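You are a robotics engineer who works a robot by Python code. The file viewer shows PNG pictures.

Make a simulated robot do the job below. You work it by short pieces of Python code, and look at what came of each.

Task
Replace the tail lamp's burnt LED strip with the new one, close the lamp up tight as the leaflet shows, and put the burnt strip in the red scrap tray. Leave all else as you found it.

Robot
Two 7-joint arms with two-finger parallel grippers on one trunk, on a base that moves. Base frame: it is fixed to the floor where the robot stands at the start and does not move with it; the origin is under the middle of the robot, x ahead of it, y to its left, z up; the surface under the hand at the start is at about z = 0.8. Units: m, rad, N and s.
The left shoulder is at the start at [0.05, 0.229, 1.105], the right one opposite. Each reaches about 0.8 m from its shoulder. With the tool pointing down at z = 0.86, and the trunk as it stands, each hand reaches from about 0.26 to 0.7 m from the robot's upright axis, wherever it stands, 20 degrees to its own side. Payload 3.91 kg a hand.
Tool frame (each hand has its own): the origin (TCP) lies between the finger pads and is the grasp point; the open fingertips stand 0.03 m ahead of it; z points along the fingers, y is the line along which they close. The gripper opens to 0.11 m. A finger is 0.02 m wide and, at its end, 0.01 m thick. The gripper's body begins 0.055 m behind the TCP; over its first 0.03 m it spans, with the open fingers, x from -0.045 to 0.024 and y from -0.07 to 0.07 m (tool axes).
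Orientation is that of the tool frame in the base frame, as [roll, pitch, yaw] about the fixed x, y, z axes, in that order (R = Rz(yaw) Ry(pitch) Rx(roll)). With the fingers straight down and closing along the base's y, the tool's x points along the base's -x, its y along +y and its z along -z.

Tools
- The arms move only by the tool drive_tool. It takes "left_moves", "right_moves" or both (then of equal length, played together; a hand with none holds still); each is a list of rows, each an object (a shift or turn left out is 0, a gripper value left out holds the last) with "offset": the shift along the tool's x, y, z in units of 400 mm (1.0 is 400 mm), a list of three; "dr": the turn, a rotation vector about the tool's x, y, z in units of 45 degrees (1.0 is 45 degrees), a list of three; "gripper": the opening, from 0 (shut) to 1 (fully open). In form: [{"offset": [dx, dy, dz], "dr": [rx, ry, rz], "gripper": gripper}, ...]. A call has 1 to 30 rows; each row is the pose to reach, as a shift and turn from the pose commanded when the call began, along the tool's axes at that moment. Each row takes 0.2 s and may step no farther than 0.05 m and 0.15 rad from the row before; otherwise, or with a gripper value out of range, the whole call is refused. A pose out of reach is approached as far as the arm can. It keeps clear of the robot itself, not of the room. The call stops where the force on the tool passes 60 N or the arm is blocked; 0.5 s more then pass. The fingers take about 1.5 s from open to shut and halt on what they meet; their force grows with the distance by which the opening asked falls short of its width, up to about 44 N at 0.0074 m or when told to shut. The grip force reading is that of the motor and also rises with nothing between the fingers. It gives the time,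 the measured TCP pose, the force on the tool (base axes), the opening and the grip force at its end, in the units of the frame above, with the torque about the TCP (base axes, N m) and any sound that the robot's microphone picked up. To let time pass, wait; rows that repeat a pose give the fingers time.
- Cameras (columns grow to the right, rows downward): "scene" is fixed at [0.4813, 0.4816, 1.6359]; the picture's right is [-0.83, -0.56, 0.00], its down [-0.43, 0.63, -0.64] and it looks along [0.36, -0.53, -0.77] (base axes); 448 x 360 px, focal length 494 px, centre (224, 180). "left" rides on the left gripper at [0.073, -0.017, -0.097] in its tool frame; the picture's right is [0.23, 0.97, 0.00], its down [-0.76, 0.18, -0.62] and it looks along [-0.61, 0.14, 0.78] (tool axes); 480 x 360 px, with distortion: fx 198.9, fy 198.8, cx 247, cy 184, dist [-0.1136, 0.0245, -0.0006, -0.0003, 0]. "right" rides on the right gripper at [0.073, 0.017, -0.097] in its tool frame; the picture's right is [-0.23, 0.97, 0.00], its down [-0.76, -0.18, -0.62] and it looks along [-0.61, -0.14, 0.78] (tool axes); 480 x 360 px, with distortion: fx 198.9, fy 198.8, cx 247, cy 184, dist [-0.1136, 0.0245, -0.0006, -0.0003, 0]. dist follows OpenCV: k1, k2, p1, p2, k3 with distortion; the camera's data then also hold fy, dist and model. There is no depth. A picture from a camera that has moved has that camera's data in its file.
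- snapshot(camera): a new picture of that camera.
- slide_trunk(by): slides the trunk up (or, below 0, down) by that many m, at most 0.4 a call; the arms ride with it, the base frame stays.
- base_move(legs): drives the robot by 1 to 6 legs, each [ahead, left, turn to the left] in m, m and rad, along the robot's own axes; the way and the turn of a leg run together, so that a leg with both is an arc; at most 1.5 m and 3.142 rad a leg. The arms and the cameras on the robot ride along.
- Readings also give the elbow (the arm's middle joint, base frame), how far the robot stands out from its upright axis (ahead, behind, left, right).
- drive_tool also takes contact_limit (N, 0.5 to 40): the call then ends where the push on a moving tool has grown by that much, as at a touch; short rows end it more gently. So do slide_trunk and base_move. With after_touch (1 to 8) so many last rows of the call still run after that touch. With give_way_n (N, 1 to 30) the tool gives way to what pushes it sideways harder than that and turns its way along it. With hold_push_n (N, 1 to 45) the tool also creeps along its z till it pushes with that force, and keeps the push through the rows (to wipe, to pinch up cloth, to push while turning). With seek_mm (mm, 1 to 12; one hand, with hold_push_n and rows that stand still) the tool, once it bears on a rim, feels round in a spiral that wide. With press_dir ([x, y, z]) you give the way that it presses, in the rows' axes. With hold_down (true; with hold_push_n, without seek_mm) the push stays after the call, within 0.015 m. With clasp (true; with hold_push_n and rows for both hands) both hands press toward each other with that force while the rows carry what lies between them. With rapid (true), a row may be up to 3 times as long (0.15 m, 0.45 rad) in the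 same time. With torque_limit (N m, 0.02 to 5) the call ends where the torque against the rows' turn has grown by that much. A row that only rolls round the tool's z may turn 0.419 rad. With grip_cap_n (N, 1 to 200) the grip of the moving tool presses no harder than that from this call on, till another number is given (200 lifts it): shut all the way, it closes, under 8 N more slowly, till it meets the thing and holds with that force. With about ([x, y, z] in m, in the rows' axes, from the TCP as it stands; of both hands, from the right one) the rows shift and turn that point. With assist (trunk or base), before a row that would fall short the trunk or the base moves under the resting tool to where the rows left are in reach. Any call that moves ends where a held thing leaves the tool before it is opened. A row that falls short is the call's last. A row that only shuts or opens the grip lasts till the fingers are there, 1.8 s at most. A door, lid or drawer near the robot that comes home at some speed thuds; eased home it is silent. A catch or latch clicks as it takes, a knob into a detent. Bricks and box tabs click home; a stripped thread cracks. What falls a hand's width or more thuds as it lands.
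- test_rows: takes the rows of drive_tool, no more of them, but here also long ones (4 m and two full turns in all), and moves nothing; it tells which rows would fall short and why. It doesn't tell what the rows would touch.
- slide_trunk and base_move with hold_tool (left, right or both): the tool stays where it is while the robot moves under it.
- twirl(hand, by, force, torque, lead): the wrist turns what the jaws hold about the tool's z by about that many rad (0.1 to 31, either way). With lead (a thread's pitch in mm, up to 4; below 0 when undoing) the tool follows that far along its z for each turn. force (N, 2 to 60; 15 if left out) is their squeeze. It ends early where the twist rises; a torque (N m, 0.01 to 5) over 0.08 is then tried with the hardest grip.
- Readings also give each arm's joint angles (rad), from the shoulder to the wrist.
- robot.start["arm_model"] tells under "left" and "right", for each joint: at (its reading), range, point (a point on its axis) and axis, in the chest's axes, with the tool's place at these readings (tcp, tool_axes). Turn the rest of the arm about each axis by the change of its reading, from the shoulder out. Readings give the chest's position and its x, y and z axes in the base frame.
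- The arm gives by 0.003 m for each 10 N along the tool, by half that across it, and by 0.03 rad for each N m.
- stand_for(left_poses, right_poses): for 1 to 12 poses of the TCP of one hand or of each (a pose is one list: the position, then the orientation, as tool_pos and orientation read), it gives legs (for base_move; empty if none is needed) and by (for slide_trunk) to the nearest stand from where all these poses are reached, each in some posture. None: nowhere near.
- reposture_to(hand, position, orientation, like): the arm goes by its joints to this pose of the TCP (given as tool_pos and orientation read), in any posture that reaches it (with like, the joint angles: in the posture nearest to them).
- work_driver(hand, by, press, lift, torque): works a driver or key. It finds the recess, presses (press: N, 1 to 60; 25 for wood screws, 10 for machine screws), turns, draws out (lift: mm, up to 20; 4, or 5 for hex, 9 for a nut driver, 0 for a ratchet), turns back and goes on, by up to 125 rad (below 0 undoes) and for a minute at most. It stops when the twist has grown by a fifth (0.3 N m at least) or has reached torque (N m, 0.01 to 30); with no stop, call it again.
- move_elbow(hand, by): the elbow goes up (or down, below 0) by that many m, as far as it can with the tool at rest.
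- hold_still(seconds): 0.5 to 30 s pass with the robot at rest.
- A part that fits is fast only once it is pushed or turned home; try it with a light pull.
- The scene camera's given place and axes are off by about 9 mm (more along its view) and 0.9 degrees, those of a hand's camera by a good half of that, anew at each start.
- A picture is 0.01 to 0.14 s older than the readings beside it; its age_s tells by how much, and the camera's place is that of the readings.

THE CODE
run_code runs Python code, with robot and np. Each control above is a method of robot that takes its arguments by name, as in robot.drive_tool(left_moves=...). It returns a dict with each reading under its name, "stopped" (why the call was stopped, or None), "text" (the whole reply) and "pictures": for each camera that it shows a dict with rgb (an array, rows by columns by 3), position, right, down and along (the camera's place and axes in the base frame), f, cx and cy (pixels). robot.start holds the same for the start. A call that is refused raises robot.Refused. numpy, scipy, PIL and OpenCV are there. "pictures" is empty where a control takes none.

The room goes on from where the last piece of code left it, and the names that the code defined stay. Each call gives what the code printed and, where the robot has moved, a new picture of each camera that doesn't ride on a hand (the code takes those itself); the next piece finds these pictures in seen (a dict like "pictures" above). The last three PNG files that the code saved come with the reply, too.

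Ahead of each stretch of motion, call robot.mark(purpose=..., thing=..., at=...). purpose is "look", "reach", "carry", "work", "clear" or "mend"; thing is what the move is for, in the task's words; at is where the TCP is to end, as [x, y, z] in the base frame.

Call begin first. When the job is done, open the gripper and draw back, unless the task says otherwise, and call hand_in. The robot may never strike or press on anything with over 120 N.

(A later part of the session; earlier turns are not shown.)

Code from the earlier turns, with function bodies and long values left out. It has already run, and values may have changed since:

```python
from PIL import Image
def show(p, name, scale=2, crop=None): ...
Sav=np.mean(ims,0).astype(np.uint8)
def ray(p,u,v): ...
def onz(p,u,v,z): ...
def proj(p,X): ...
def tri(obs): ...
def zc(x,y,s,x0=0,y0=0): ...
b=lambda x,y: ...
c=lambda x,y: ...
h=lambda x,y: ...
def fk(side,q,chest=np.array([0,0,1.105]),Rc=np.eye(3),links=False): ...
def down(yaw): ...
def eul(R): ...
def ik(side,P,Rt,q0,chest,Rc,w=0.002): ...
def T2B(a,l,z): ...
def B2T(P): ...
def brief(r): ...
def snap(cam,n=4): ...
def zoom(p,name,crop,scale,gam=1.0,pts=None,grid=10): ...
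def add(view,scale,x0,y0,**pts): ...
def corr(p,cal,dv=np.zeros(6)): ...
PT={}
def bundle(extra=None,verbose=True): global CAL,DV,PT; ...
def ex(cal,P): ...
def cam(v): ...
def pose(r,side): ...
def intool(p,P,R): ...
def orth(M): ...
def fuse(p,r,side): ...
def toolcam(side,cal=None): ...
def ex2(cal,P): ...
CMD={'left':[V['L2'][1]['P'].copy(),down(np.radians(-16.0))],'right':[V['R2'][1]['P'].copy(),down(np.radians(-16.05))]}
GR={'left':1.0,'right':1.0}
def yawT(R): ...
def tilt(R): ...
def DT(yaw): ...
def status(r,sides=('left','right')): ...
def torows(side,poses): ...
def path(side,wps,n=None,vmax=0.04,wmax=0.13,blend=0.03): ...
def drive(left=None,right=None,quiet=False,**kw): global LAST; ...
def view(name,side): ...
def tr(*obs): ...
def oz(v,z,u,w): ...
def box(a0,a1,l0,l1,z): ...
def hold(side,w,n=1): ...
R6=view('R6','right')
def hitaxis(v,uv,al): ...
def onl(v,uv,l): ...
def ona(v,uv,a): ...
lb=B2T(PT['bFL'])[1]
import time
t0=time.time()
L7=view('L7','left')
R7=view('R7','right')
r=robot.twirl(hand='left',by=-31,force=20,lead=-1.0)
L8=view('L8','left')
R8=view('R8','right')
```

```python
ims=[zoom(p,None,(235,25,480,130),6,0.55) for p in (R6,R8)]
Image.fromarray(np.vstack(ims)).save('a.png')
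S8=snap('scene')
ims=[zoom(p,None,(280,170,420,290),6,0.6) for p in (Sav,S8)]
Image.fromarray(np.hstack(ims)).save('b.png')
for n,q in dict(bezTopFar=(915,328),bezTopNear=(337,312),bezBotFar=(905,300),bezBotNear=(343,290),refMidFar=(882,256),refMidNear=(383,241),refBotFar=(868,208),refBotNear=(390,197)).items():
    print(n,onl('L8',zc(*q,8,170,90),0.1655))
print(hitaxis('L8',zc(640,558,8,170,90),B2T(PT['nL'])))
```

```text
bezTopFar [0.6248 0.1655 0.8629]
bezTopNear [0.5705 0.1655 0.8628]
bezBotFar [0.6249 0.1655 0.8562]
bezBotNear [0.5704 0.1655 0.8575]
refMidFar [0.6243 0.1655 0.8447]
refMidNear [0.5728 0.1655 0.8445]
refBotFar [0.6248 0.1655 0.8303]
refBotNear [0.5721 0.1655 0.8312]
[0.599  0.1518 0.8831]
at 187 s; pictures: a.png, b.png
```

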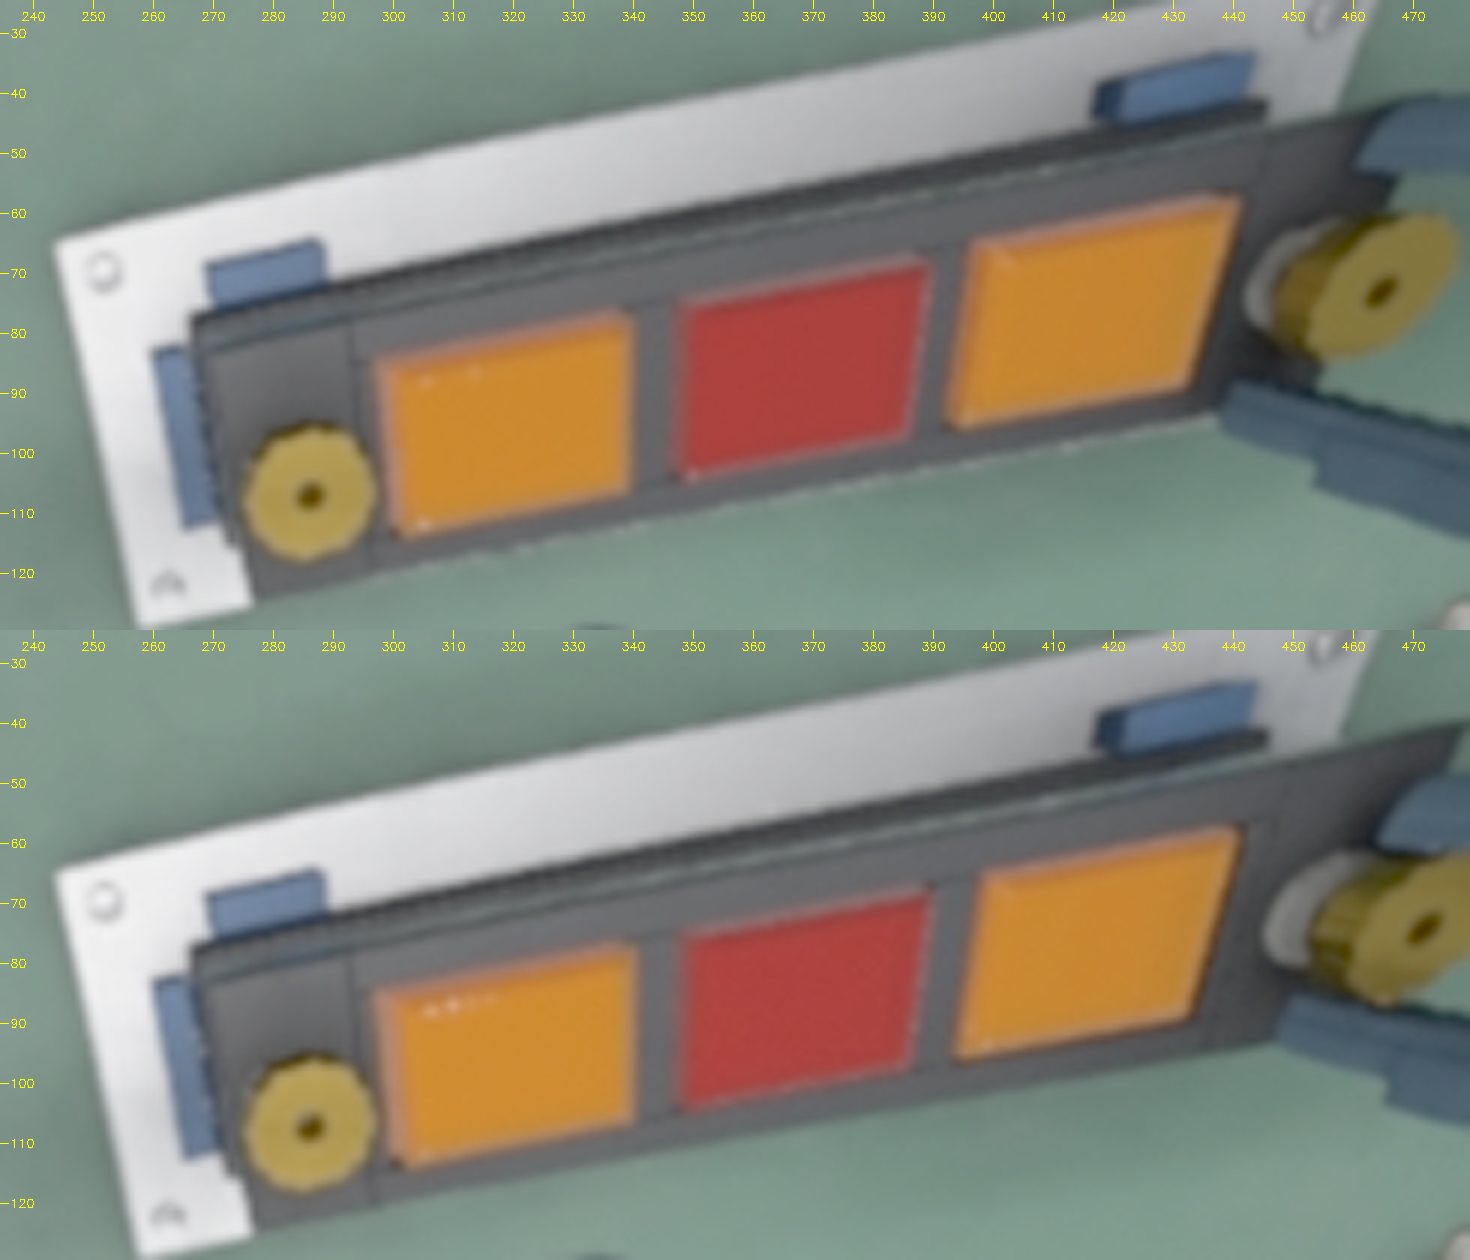

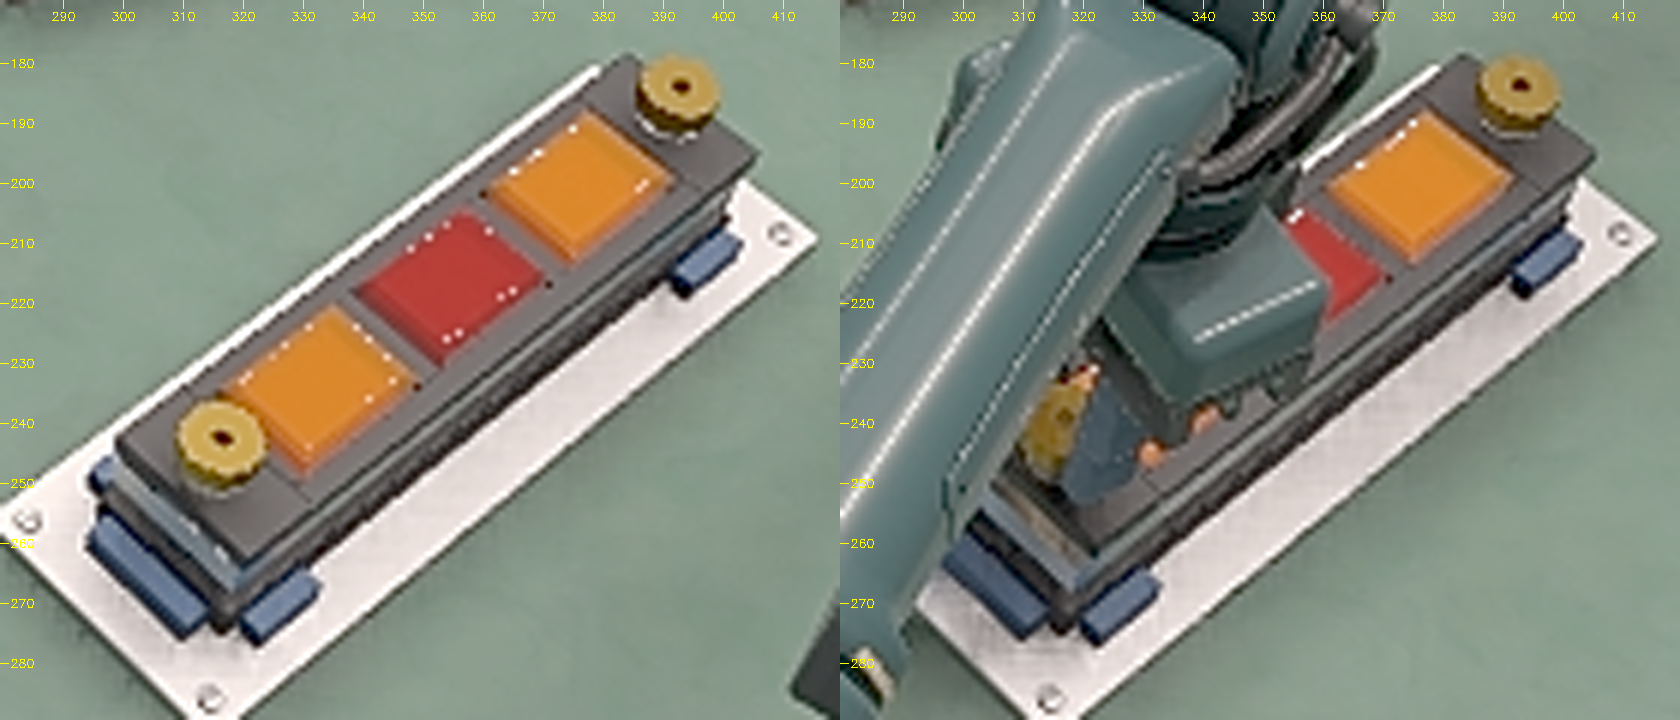

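```python
CMD['left']=[L8['P'].copy(),L8['R'].copy()]; GR['left']=0.0
nutL_top_below=B2T(L8['P'])[2]-0.8831
robot.mark(purpose='carry',thing='left thumb nut',at=list(T2B(0.54,0.25,0.84)))
p0=B2T(CMD['left'][0])
r=drive(left=path('left',[((p0[0],p0[1],0.925),None,None),((p0[0]-0.004,p0[1]+0.012,0.935),DT(250),None)],n=5,blend=0.01))
L9=view('L9','left'); R9=view('R9','right')
zoom(L9,'b.png',(180,70,320,190),9,0.7)
zoom(R9,'a.png',(400,30,480,110),10,0.6)
```

```text
t 188.1 stopped: None
  left T [0.5938 0.1636 0.9352] yaw -110.20 tilt [-0.0018 -0.0004] | cmd [0.5948 0.1645 0.935 ] -110.00 | F [ 0.2 -0.5 -0.3] M [-0.    0.01  0.02] w 0.0246 gf 42.4 q7 2.538
  > left joints allow a turn about the tool's z of: [5.411, -0.349]
L9 fused T [0.5946 0.1636 0.9348] yaw -110.15 [-0.0022 -0.0002]
R9 fused T [ 0.5899 -0.1098  1.0191] yaw -0.10 [ 0.0016 -0.0001]
at 188 s; pictures: scene, b.png, a.png
```

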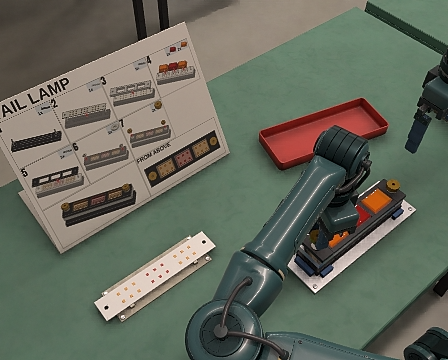

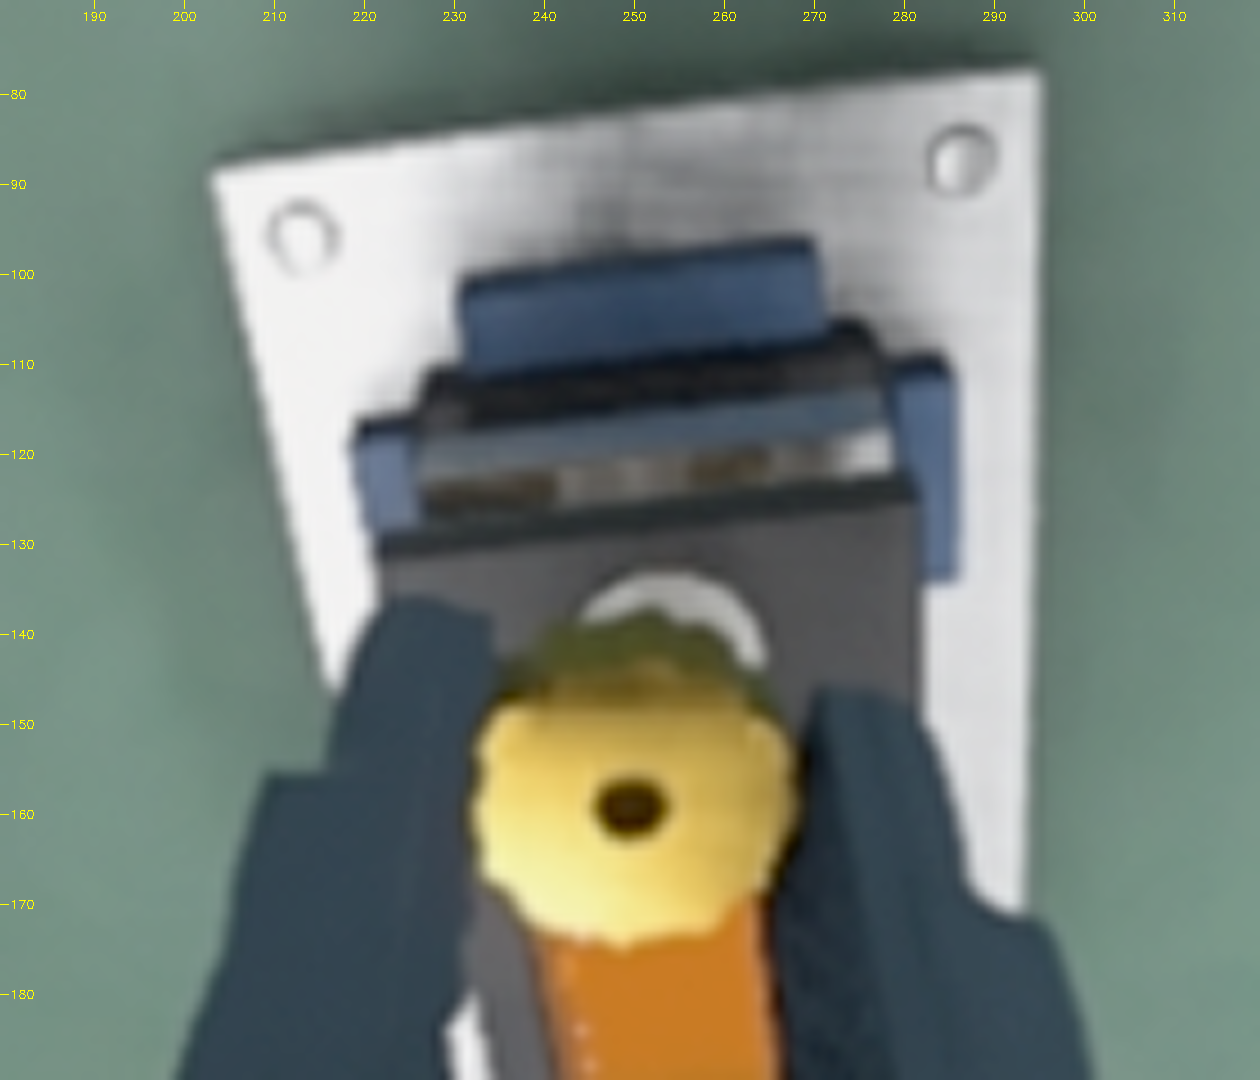

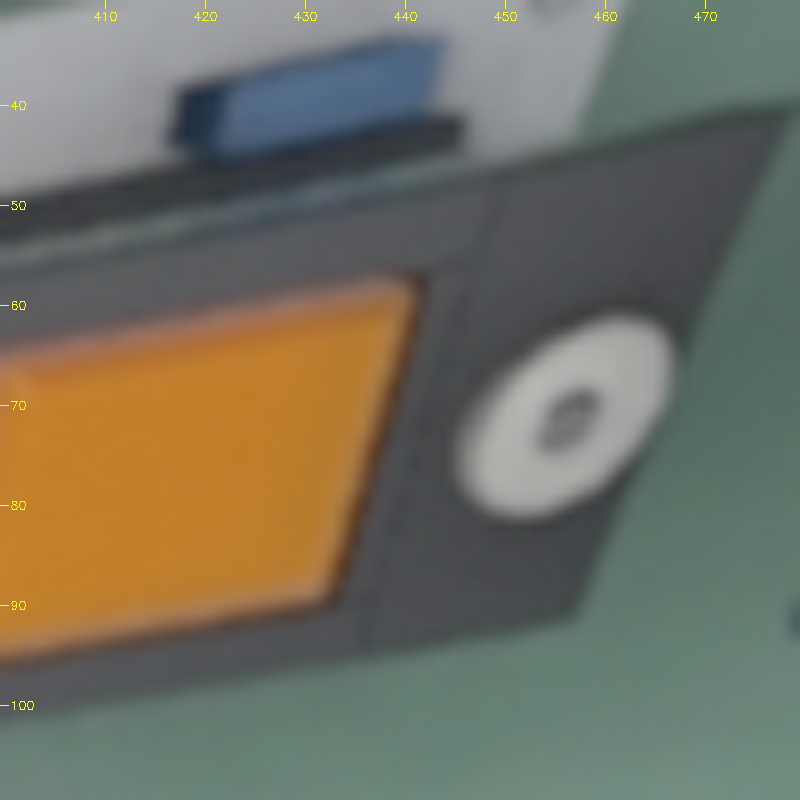

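```python
add('L9',9,180,70,pNL=(209,173),pFL=(1043,67))
nR=B2T(PT['nR'])
pl=path('left',[((0.56,0.225,0.925),DT(190),None),((0.535,0.26,0.89),DT(130),None),((0.535,0.26,0.853),DT(100),None)],n=28)
pr=path('right',[((0.595,-0.085,0.975),DT(-90),0.08),((nR[0],nR[1],0.918),DT(-180),0.046)],n=28)
r=drive(left=pl,right=pr)
L10=view('L10','left'); R10=view('R10','right')
zoom(R10,'a.png',(0,0,480,240),3,0.7,pts=proj(cam('R10'),np.array([PT[k] for k in PT])),grid=20)
zoom(R10,'b.png',(180,60,320,180),9,0.7)
zoom(L10,'c.png',(0,0,480,240),3,0.7,grid=20)
```

```text
t 194.3 stopped: None
  left T [0.5348 0.2592 0.8529] yaw 100.09 tilt [-0.0027  0.0005] | cmd [0.535 0.26  0.853] 100.00 | F [ 0.4 -0.1 -1. ] M [0.01 0.   0.03] w 0.0246 gf 42.2 q7 -0.187
  right T [ 0.6007 -0.0668  0.9182] yaw 179.90 tilt [-0.003  -0.0036] | cmd [ 0.5991 -0.0642  0.918 ] 180.00 | F [ 0.6 -0.4 -0.4] M [ 0.01  0.01 -0.04] w 0.0466 gf 0.1 q7 1.3
  > left joints allow a turn about the tool's z of: [2.793, -3.142]
  > right joints allow a turn about the tool's z of: [1.571, -4.189]
L10 fused T [0.5343 0.2597 0.854 ] yaw 100.09 [-0.0035  0.0006]
R10 fused T [ 0.6005 -0.0664  0.9183] yaw 179.89 [-0.0013 -0.0022]
at 194 s; pictures: scene, a.png, b.png, c.png
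```

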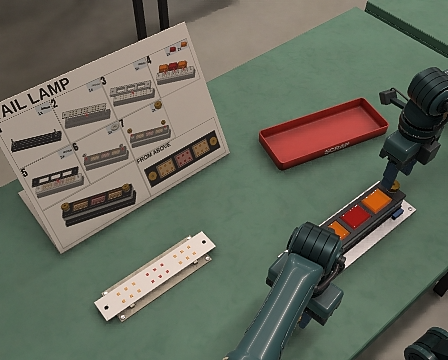

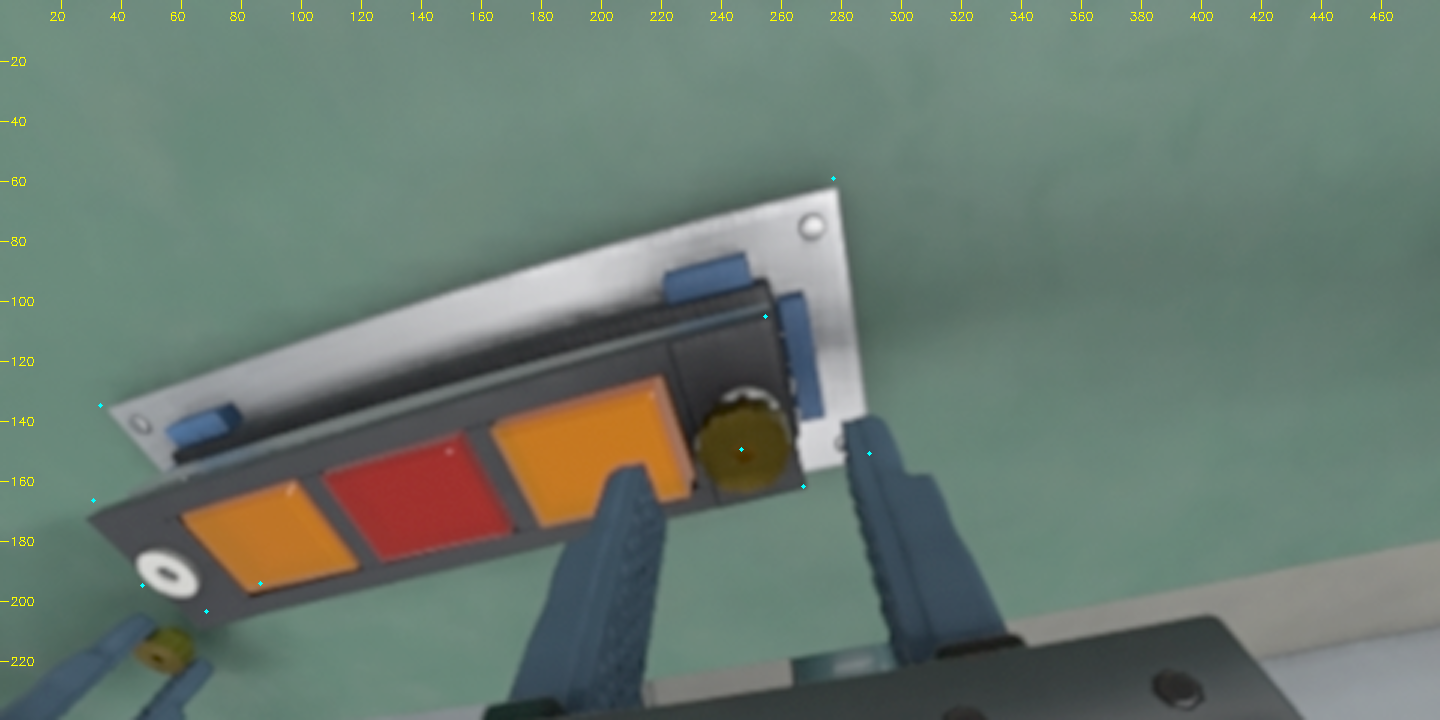

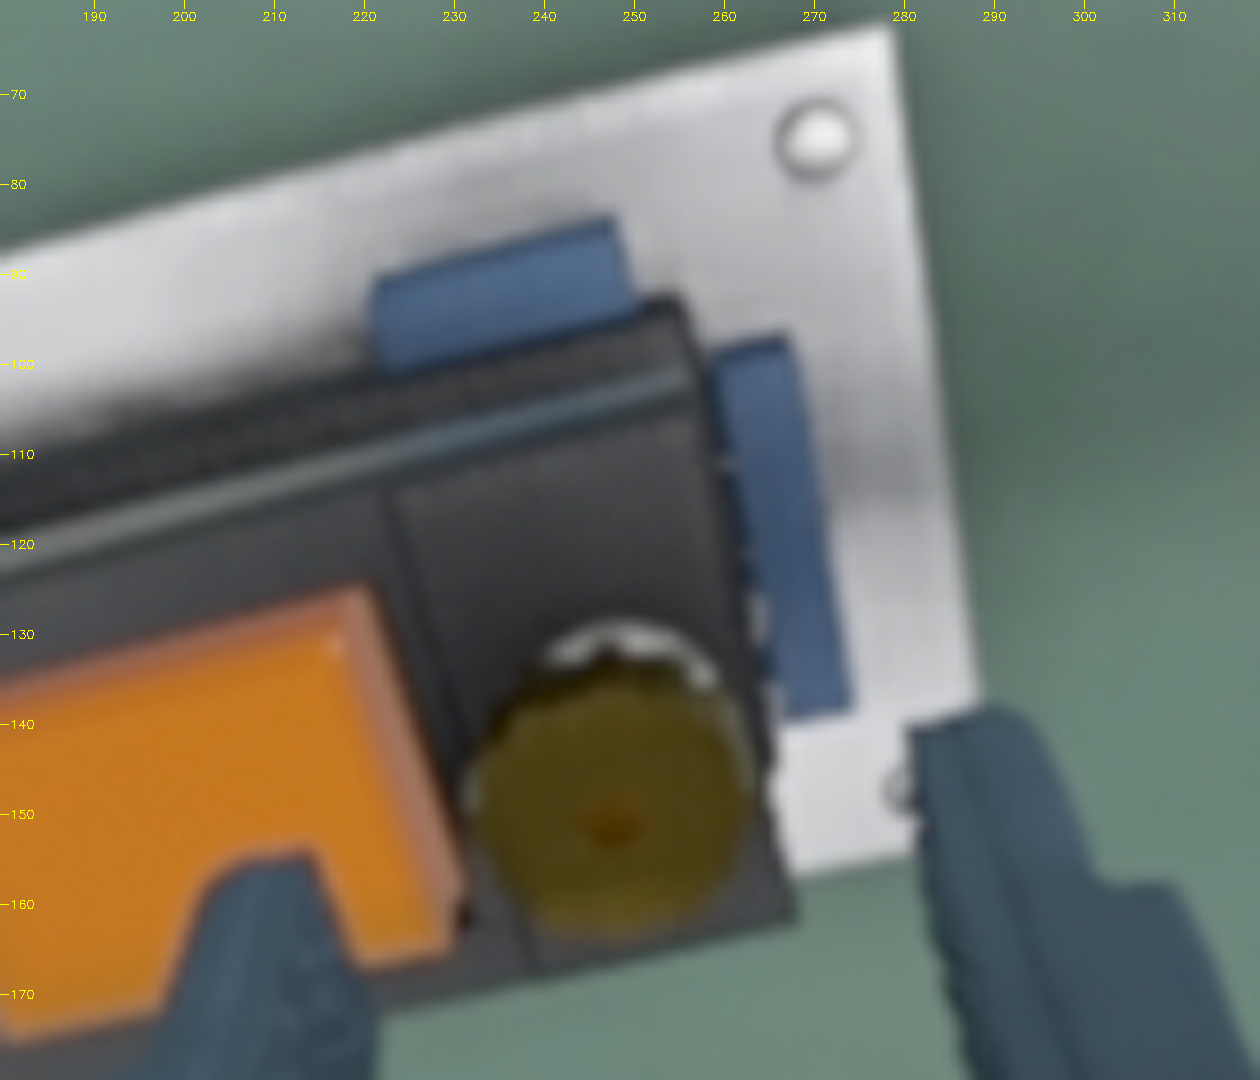

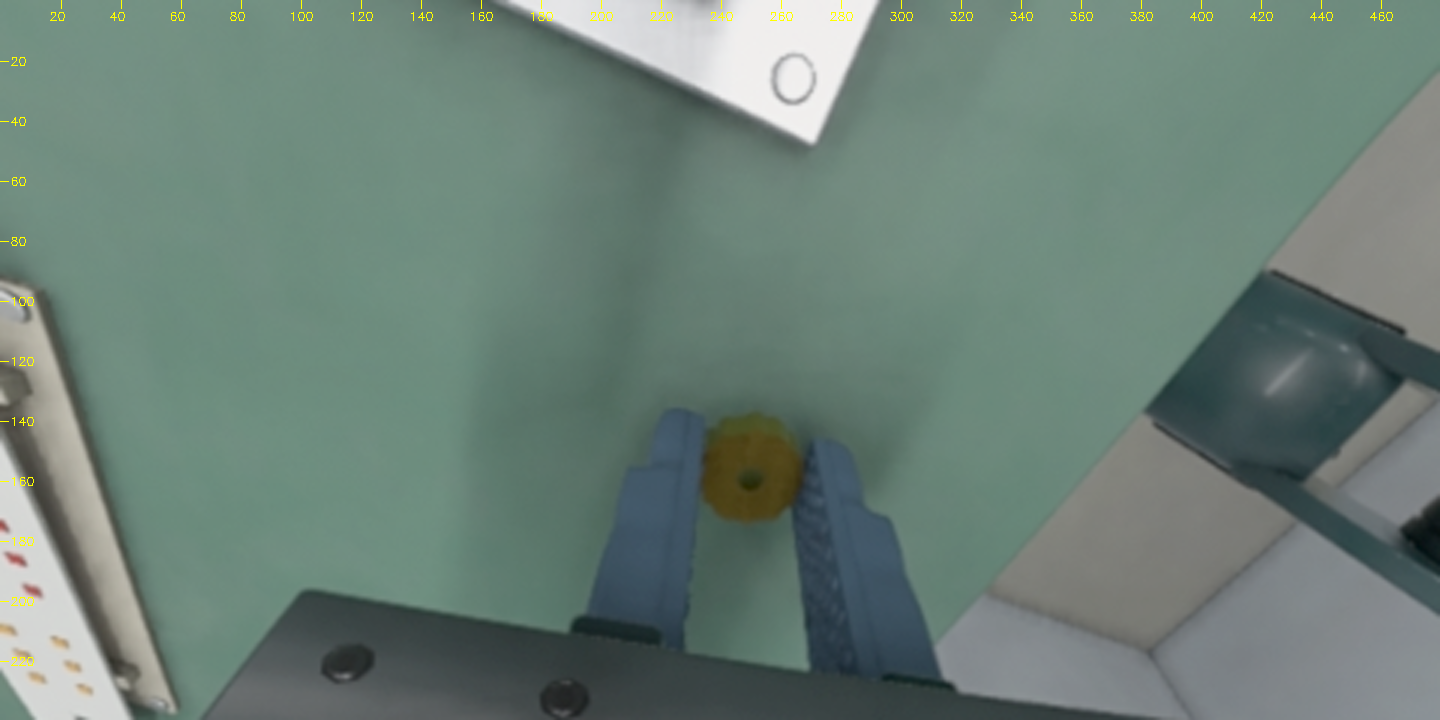

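```python
add('R10',9,180,60,pFR=(893,22),nR=(613,828),bNR=(799,922))
add('R10',3,0,0,pFL=(108,409))
add('L10',3,0,0,pNL=(815,145))
bundle(ex2)
def line(side,dz,step,first=0.0,w=None):
    P,R=CMD[side]; zs=[]; z=0
    if first: z=first; zs.append(z)
    n=int(np.ceil(abs(dz-z)/step-1e-9)); zs+=list(np.linspace(z,dz,n+1)[1:])
    return [(P+np.array([0,0,d]),R.copy(),w) for d in zs]
r=drive(left=line('left',-0.021,0.0012,first=-0.004),contact_limit=2.5)
```

```text
res S0 bFL [-0.14 -0.77]
  res L0 pNL [-0.11  0.86]
  res R0 sNL [0.35 0.72]
  res R0 sFL [-0.5  -0.94]
cost 50.305538053446384 301 177
scene [ 0.0008 -0.0013  0.014  -0.01   -0.0018 -0.0193] [0.0035 0.0043 0.0033 0.0045 0.0039 0.0021]
left [-0.0021  0.0012  0.0002 -0.003   0.0014  0.0004] [0.0004 0.0004 0.0004 0.0026 0.0019 0.0017]
right [-0.0027 -0.0005  0.0005  0.0073  0.0065 -0.    ] [0.0003 0.0004 0.0005 0.0022 0.0015 0.0015]
bFL T [0.6258 0.1657 0.8531] [0.0004 0.0003 0.0006]
bFR T [ 0.6262 -0.0777  0.8533] [0.0005 0.0005 0.0006]
bNL T [0.5703 0.1653 0.8532] [0.0003 0.0003 0.0006]
bNR T [ 0.5715 -0.0785  0.8531] [0.0004 0.0004 0.0006]
hL T [0.7581 0.5027 0.8104] [0.0015 0.0013 0.0013]
hR T [0.7586 0.286  0.8104] [0.0012 0.0008 0.0012]
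nL T [0.5982 0.1517 0.872 ] [0.0004 0.0003 0.0006]
nR T [ 0.5982 -0.0642  0.8724] [0.0004 0.0003 0.0006]
pFL T [0.6477 0.1935 0.8045] [0.0004 0.0004 0.0006]
pFR T [ 0.6483 -0.1061  0.8047] [0.0005 0.0005 0.0007]
pNL T [0.5484 0.1931 0.8046] [0.0003 0.0003 0.0006]
pNR T [ 0.5495 -0.1061  0.8046] [0.0005 0.0004 0.0006]
sFL T [0.7798 0.5154 0.8107] [0.0016 0.0014 0.0013]
sFR T [0.7804 0.2743 0.8104] [0.0013 0.0008 0.0013]
sNL T [0.7357 0.5142 0.8103] [0.0014 0.0014 0.0013]
t 197.4 stopped: stopped in row 13 (left hand): the force on the tool changed by as much as was asked; the commanded pose now lies on the row's line, as far along as the tool got
  left T [0.5351 0.2586 0.837 ] yaw 100.09 tilt [-0.0027  0.0005] | cmd [0.5351 0.2586 0.837 ] 100.00 | F [0.8 0.2 0.2] M [0.01 0.   0.02] w 0.0246 gf 42.4 q7 -0.192
  > left joints allow a turn about the tool's z of: [2.793, -3.142]
  > stopped in row 13 (left hand): the force on the tool changed by as much as was asked; the commanded pose now lies on the row's line, as far along as the tool got
at 197 s; pictures: scene
```

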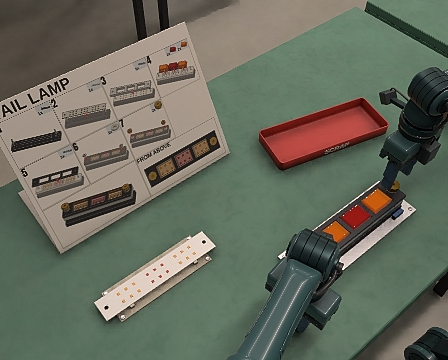

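```python
CMD['left'][0]=T2B(0.535,0.26,0.837)
NUTL_PARK=(B2T(CMD['left'][0]).copy(),100)
_drive=drive
def drive(left=None,right=None,**kw):
    old={s:[CMD[s][0].copy(),CMD[s][1].copy()] for s in CMD}
    r=_drive(left=left,right=right,**kw)
    if r['stopped'] and "row's line" in r['stopped']:
        for s,ps in (('left',left),('right',right)):
            if ps:
                pts=[old[s][0]]+[p[0] for p in ps]; M=pose(r,s)[0]; best=None
                for A,B in zip(pts[:-1],pts[1:]):
                    d=B-A; t=np.clip(np.dot(M-A,d)/max(d@d,1e-12),0,1); X=A+t*d
                    if best is None or np.linalg.norm(X-M)<best[0]: best=(np.linalg.norm(X-M),X)
                CMD[s][0]=best[1]
    return r
robot.mark(purpose='clear',thing='left thumb nut',at=list(T2B(0.59,0.228,0.95)))
pl=hold('left',0.042,1)+path('left',[((0.535,0.26,0.875),None,0.042),((0.59,0.228,0.95),DT(90),0.06)],n=7)
pl=[pl[0]]+[(P,R,max(g,0.042/0.11)) for P,R,g in pl[1:]]
r=drive(left=pl)
robot.mark(purpose='reach',thing='right thumb nut',at=list(T2B(0.5984,-0.0642,0.8935)))
pr=path('right',[((0.5984-0.0014,-0.0642+0.002,0.8935),DT(-180),0.036)],n=4)
pr+=[(pr[-1][0],pr[-1][1],0.0)]
r=drive(right=pr,grip_cap_n=30)
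L11=view('L11','left'); R11=view('R11','right')
zoom(R11,'b.png',(180,90,320,200),9,0.6)
zoom(L11,'a.png',(190,0,330,110),9,0.8)
```

```text
t 200.1 stopped: None
  left T [0.5897 0.2263 0.9487] yaw 90.06 tilt [ 0.0016 -0.006 ] | cmd [0.59  0.228 0.95 ] 90.00 | F [ 0.1  0.1 -0.2] M [-0.03  0.02 -0.03] w 0.0595 gf 0.1 q7 -0.379
  > left joints allow a turn about the tool's z of: [2.618, -3.316]
t 201.9 stopped: None
  right T [ 0.5969 -0.0634  0.8943] yaw 179.90 tilt [-0.001  -0.0036] | cmd [ 0.597  -0.0622  0.8935] 180.00 | F [-0.4  0.1 -0.1] M [ 0.02 -0.02  0.  ] w 0.0238 gf 28.2 q7 1.311
  > right joints allow a turn about the tool's z of: [1.571, -4.189]
L11 fused T [0.5898 0.2262 0.9491] yaw 90.03 [ 0.0007 -0.0065]
R11 fused T [ 0.5975 -0.0635  0.8942] yaw 179.89 [-0.0008 -0.0021]
at 202 s; pictures: scene, b.png, a.png
```

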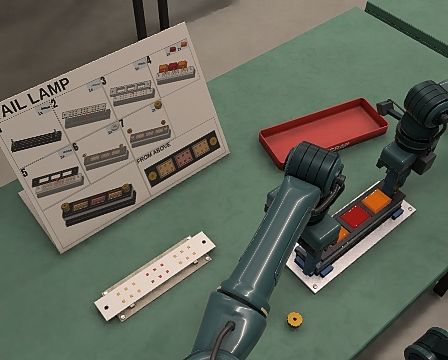

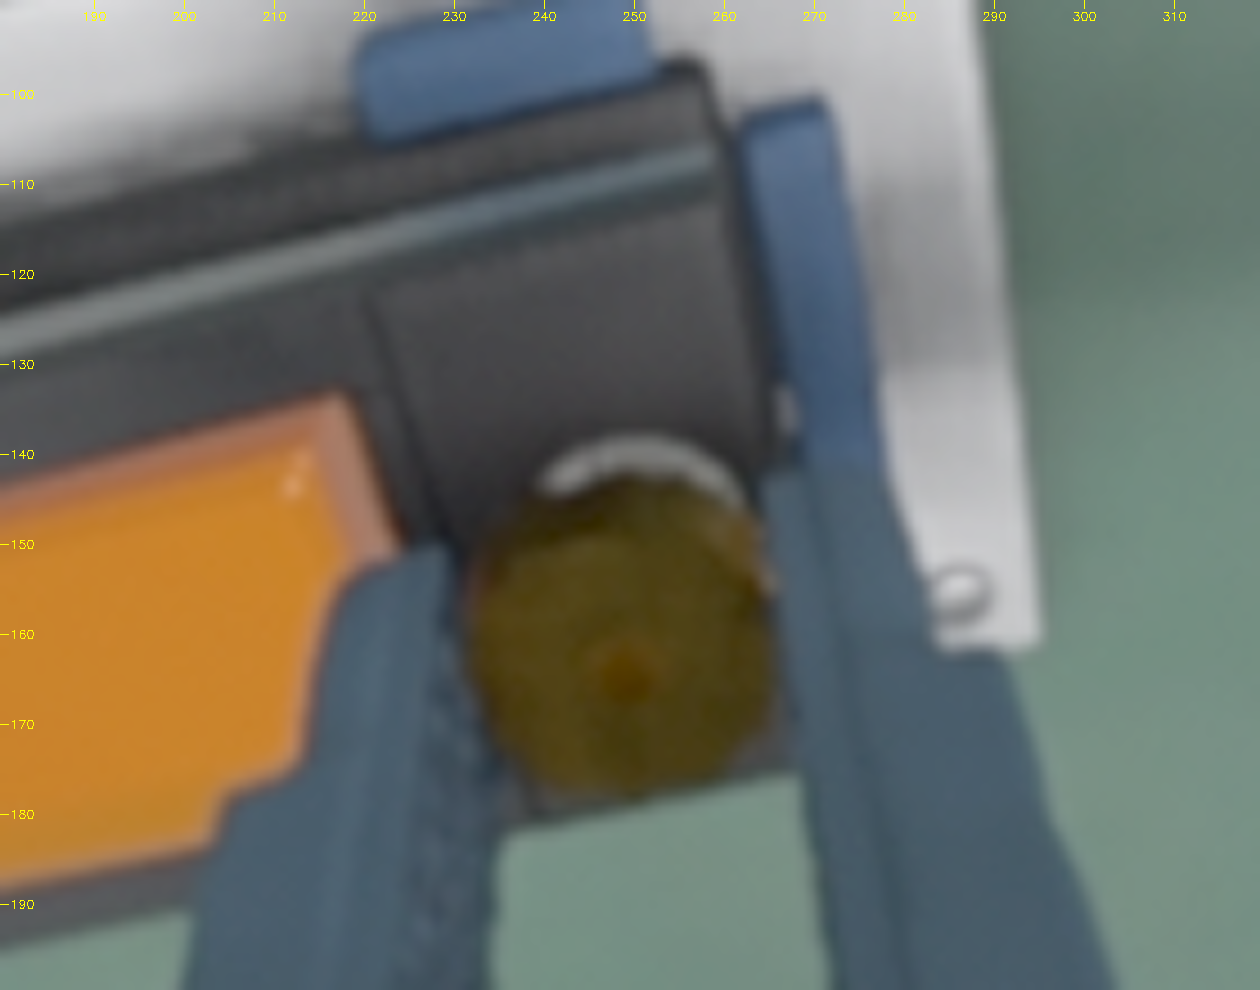

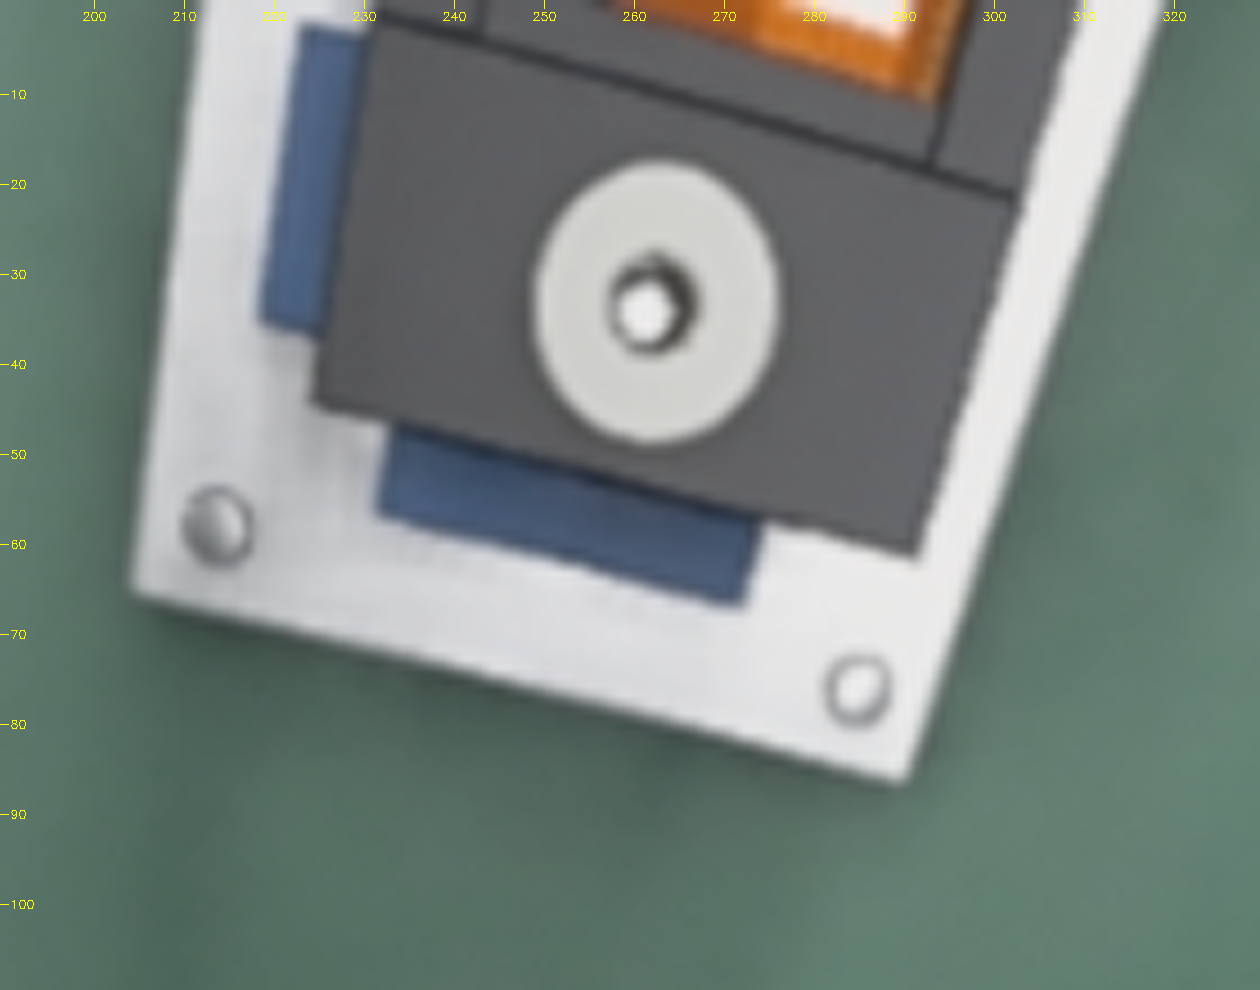

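```python
def roll(side,y0,y1,dz=0.0,P=None,g=None,step=23.0):
    P=CMD[side][0] if P is None else P
    n=int(np.ceil(abs(y1-y0)/step))+1
    w=np.ones(n); w[0]=w[-1]=0.5; u=np.cumsum(w)/w.sum()
    return [(P+np.array([0,0,dz*t]),DT(y0+(y1-y0)*t),g) for t in u]
robot.mark(purpose='work',thing='right thumb nut',at=list(T2B(0.5984,-0.0642,0.90)))
turnedR=0
try:
    r=drive(right=roll('right',-180,35,dz=0.0006)); turnedR+=215
except robot.Refused as e:
    print('refused',e)
R12=view('R12','right'); L12=view('L12','left')
zoom(R12,'b.png',(180,90,320,200),9,0.6)
zoom(L12,'a.png',(190,0,330,110),9,0.8)
```

```text
t 204.5 stopped: None
  right T [ 0.5983 -0.0623  0.8949] yaw 35.00 tilt [0.0021 0.0022] | cmd [ 0.597  -0.0622  0.8941] 35.00 | F [2.2 1.3 0.8] M [ 0.02 -0.02 -0.01] w 0.0235 gf 25.4 q7 -2.443
  > right joints allow a turn about the tool's z of: [5.411, -0.524]
R12 fused T [ 0.5985 -0.0626  0.8949] yaw 35.00 [0.0026 0.0022]
L12 fused T [0.5902 0.2268 0.949 ] yaw 90.03 [-0.0005 -0.0062]
at 204 s; pictures: scene, b.png, a.png
```

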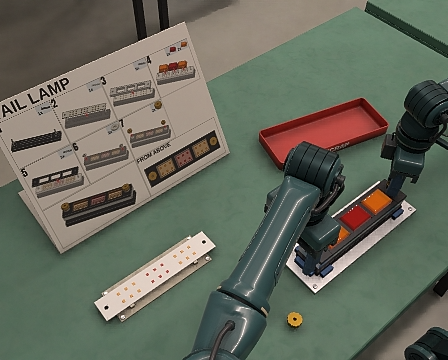

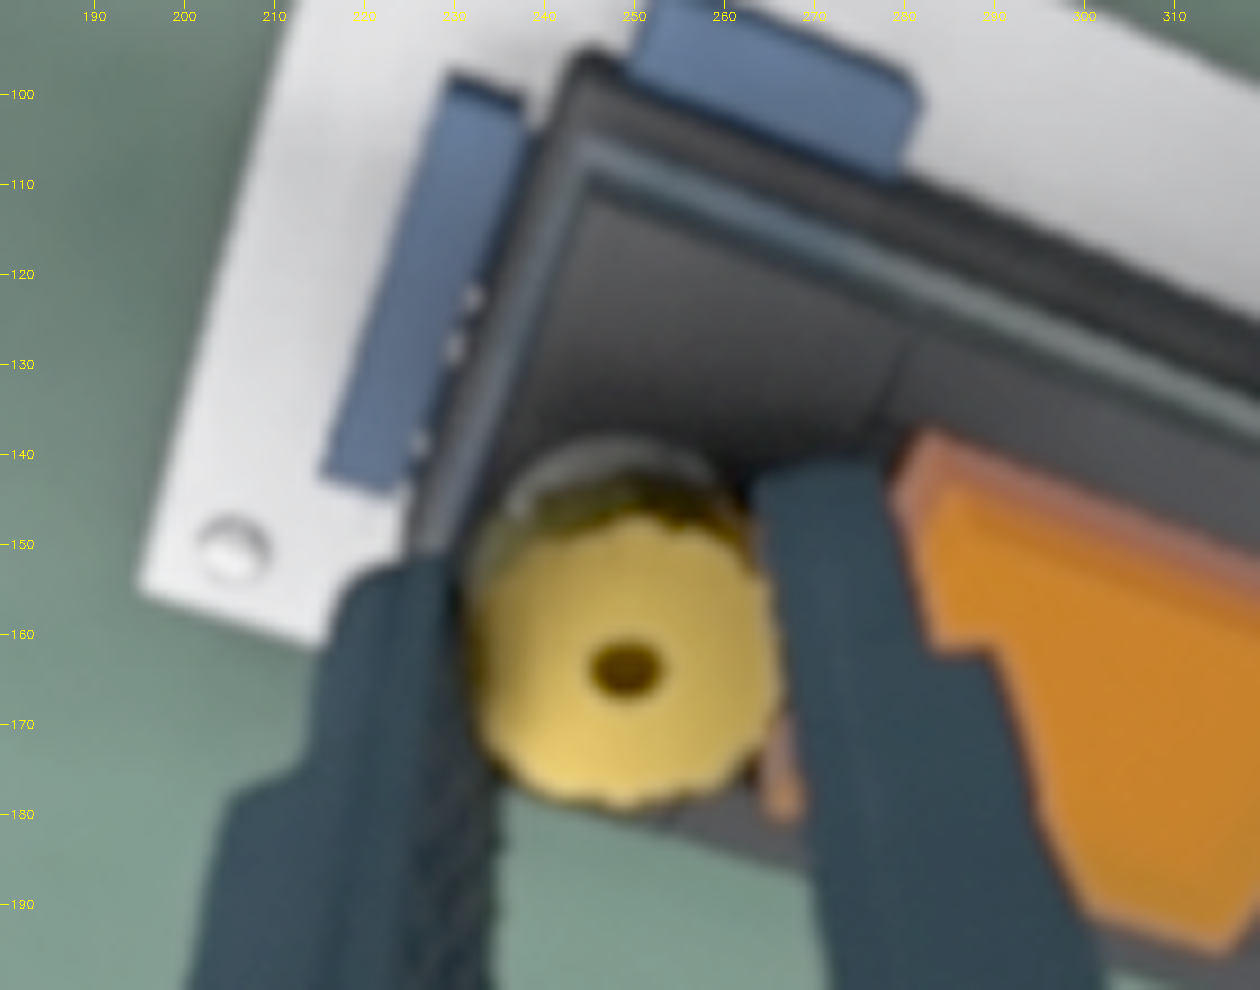

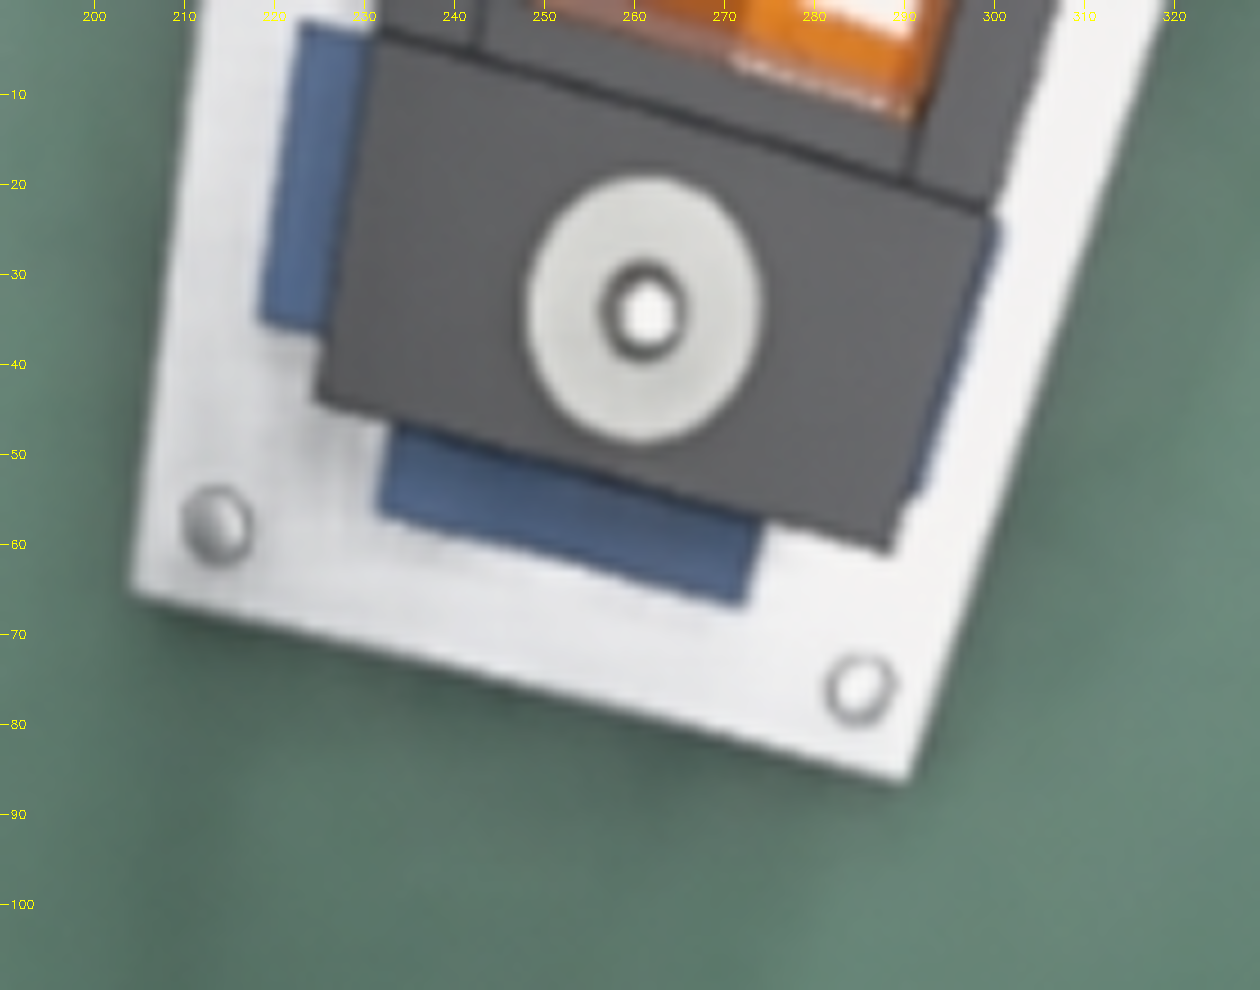

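```python
def stroke(side,ycur,ya,yb,dz,shift=(0,0),cap=20,wopen=0.035,tail=0,**kw):
    P=CMD[side][0]+T2B(shift[0],shift[1],0)
    rows=hold(side,wopen)+roll(side,ycur,ya,P=P)+[(P,DT(ya),0.0)]
    r=drive(**{side:rows},grip_cap_n=cap,quiet=True)
    assert r['stopped'] is None, r['stopped']
    f0=B2T(r[side+'_ft_force']).round(1); print('  regrip F',f0,'w',r[side+'_width'])
    rows=roll(side,ya,yb,dz=dz); rows+=[rows[-1]]*tail
    return drive(**{side:rows},**kw)
for i in range(5):
    r=stroke('right',35,-255,35,0.0008,shift=(0.0005,0) if i==0 else (0,0)); turnedR+=290
    if r['stopped'] or np.linalg.norm(r['right_ft_force'])>8: break
print(turnedR)
R13=view('R13','right')
zoom(R13,'b.png',(180,90,320,200),9,0.6)
```

```text
regrip F [-0.3 -0.8 -0.1] w 0.0251
t 212.6 stopped: None
  right T [ 0.5966 -0.0646  0.8948] yaw 34.94 tilt [-0.0029 -0.0028] | cmd [ 0.5975 -0.0622  0.8949] 35.00 | F [ 0.5 -0.7  0.1] M [0.03 0.01 0.02] w 0.0251 gf 17.4 q7 -2.445
  > right joints allow a turn about the tool's z of: [5.411, -0.524]
  regrip F [ 0.5 -1.   0.3] w 0.0236
t 220.6 stopped: None
  right T [ 0.5984 -0.0642  0.8953] yaw 34.77 tilt [-0.0017  0.0007] | cmd [ 0.5975 -0.0622  0.8957] 35.00 | F [-0.2  0.  -0.2] M [-0.   -0.02 -0.03] w 0.0236 gf 17.0 q7 -2.447
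  > right joints allow a turn about the tool's z of: [5.411, -0.524]
  regrip F [-1.8 -0.6 -0.3] w 0.0251
t 228.3 stopped: None
  right T [ 0.5982 -0.064   0.8976] yaw 34.83 tilt [ 0.0002 -0.0003] | cmd [ 0.5975 -0.0622  0.8965] 35.00 | F [0.  0.2 0.8] M [-0.02 -0.03 -0.05] w 0.0252 gf 21.5 q7 -2.443
  > right joints allow a turn about the tool's z of: [5.411, -0.524]
  regrip F [-0.2  0.4 -0.9] w 0.0245
t 236.3 stopped: None
  right T [ 0.5974 -0.0653  0.8964] yaw 34.88 tilt [ 0.0017 -0.0007] | cmd [ 0.5975 -0.0622  0.8973] 35.00 | F [ 0.2 -0.8  0.5] M [-0.01  0.02 -0.02] w 0.024 gf 16.7 q7 -2.445
  > right joints allow a turn about the tool's z of: [5.411, -0.524]
  regrip F [ 0.4  0.  -0.2] w 0.0249
t 244.4 stopped: None
  right T [ 0.5974 -0.0652  0.8969] yaw 34.94 tilt [-0.0014 -0.0015] | cmd [ 0.5975 -0.0622  0.8981] 35.00 | F [-0.2  0.3 -0.4] M [0.   0.   0.03] w 0.0242 gf 20.6 q7 -2.445
  > right joints allow a turn about the tool's z of: [5.411, -0.524]
1665
R13 fused T [ 0.5974 -0.0648  0.898 ] yaw 34.94 [-0.0016 -0.0014]
at 244 s; pictures: scene, b.png
```

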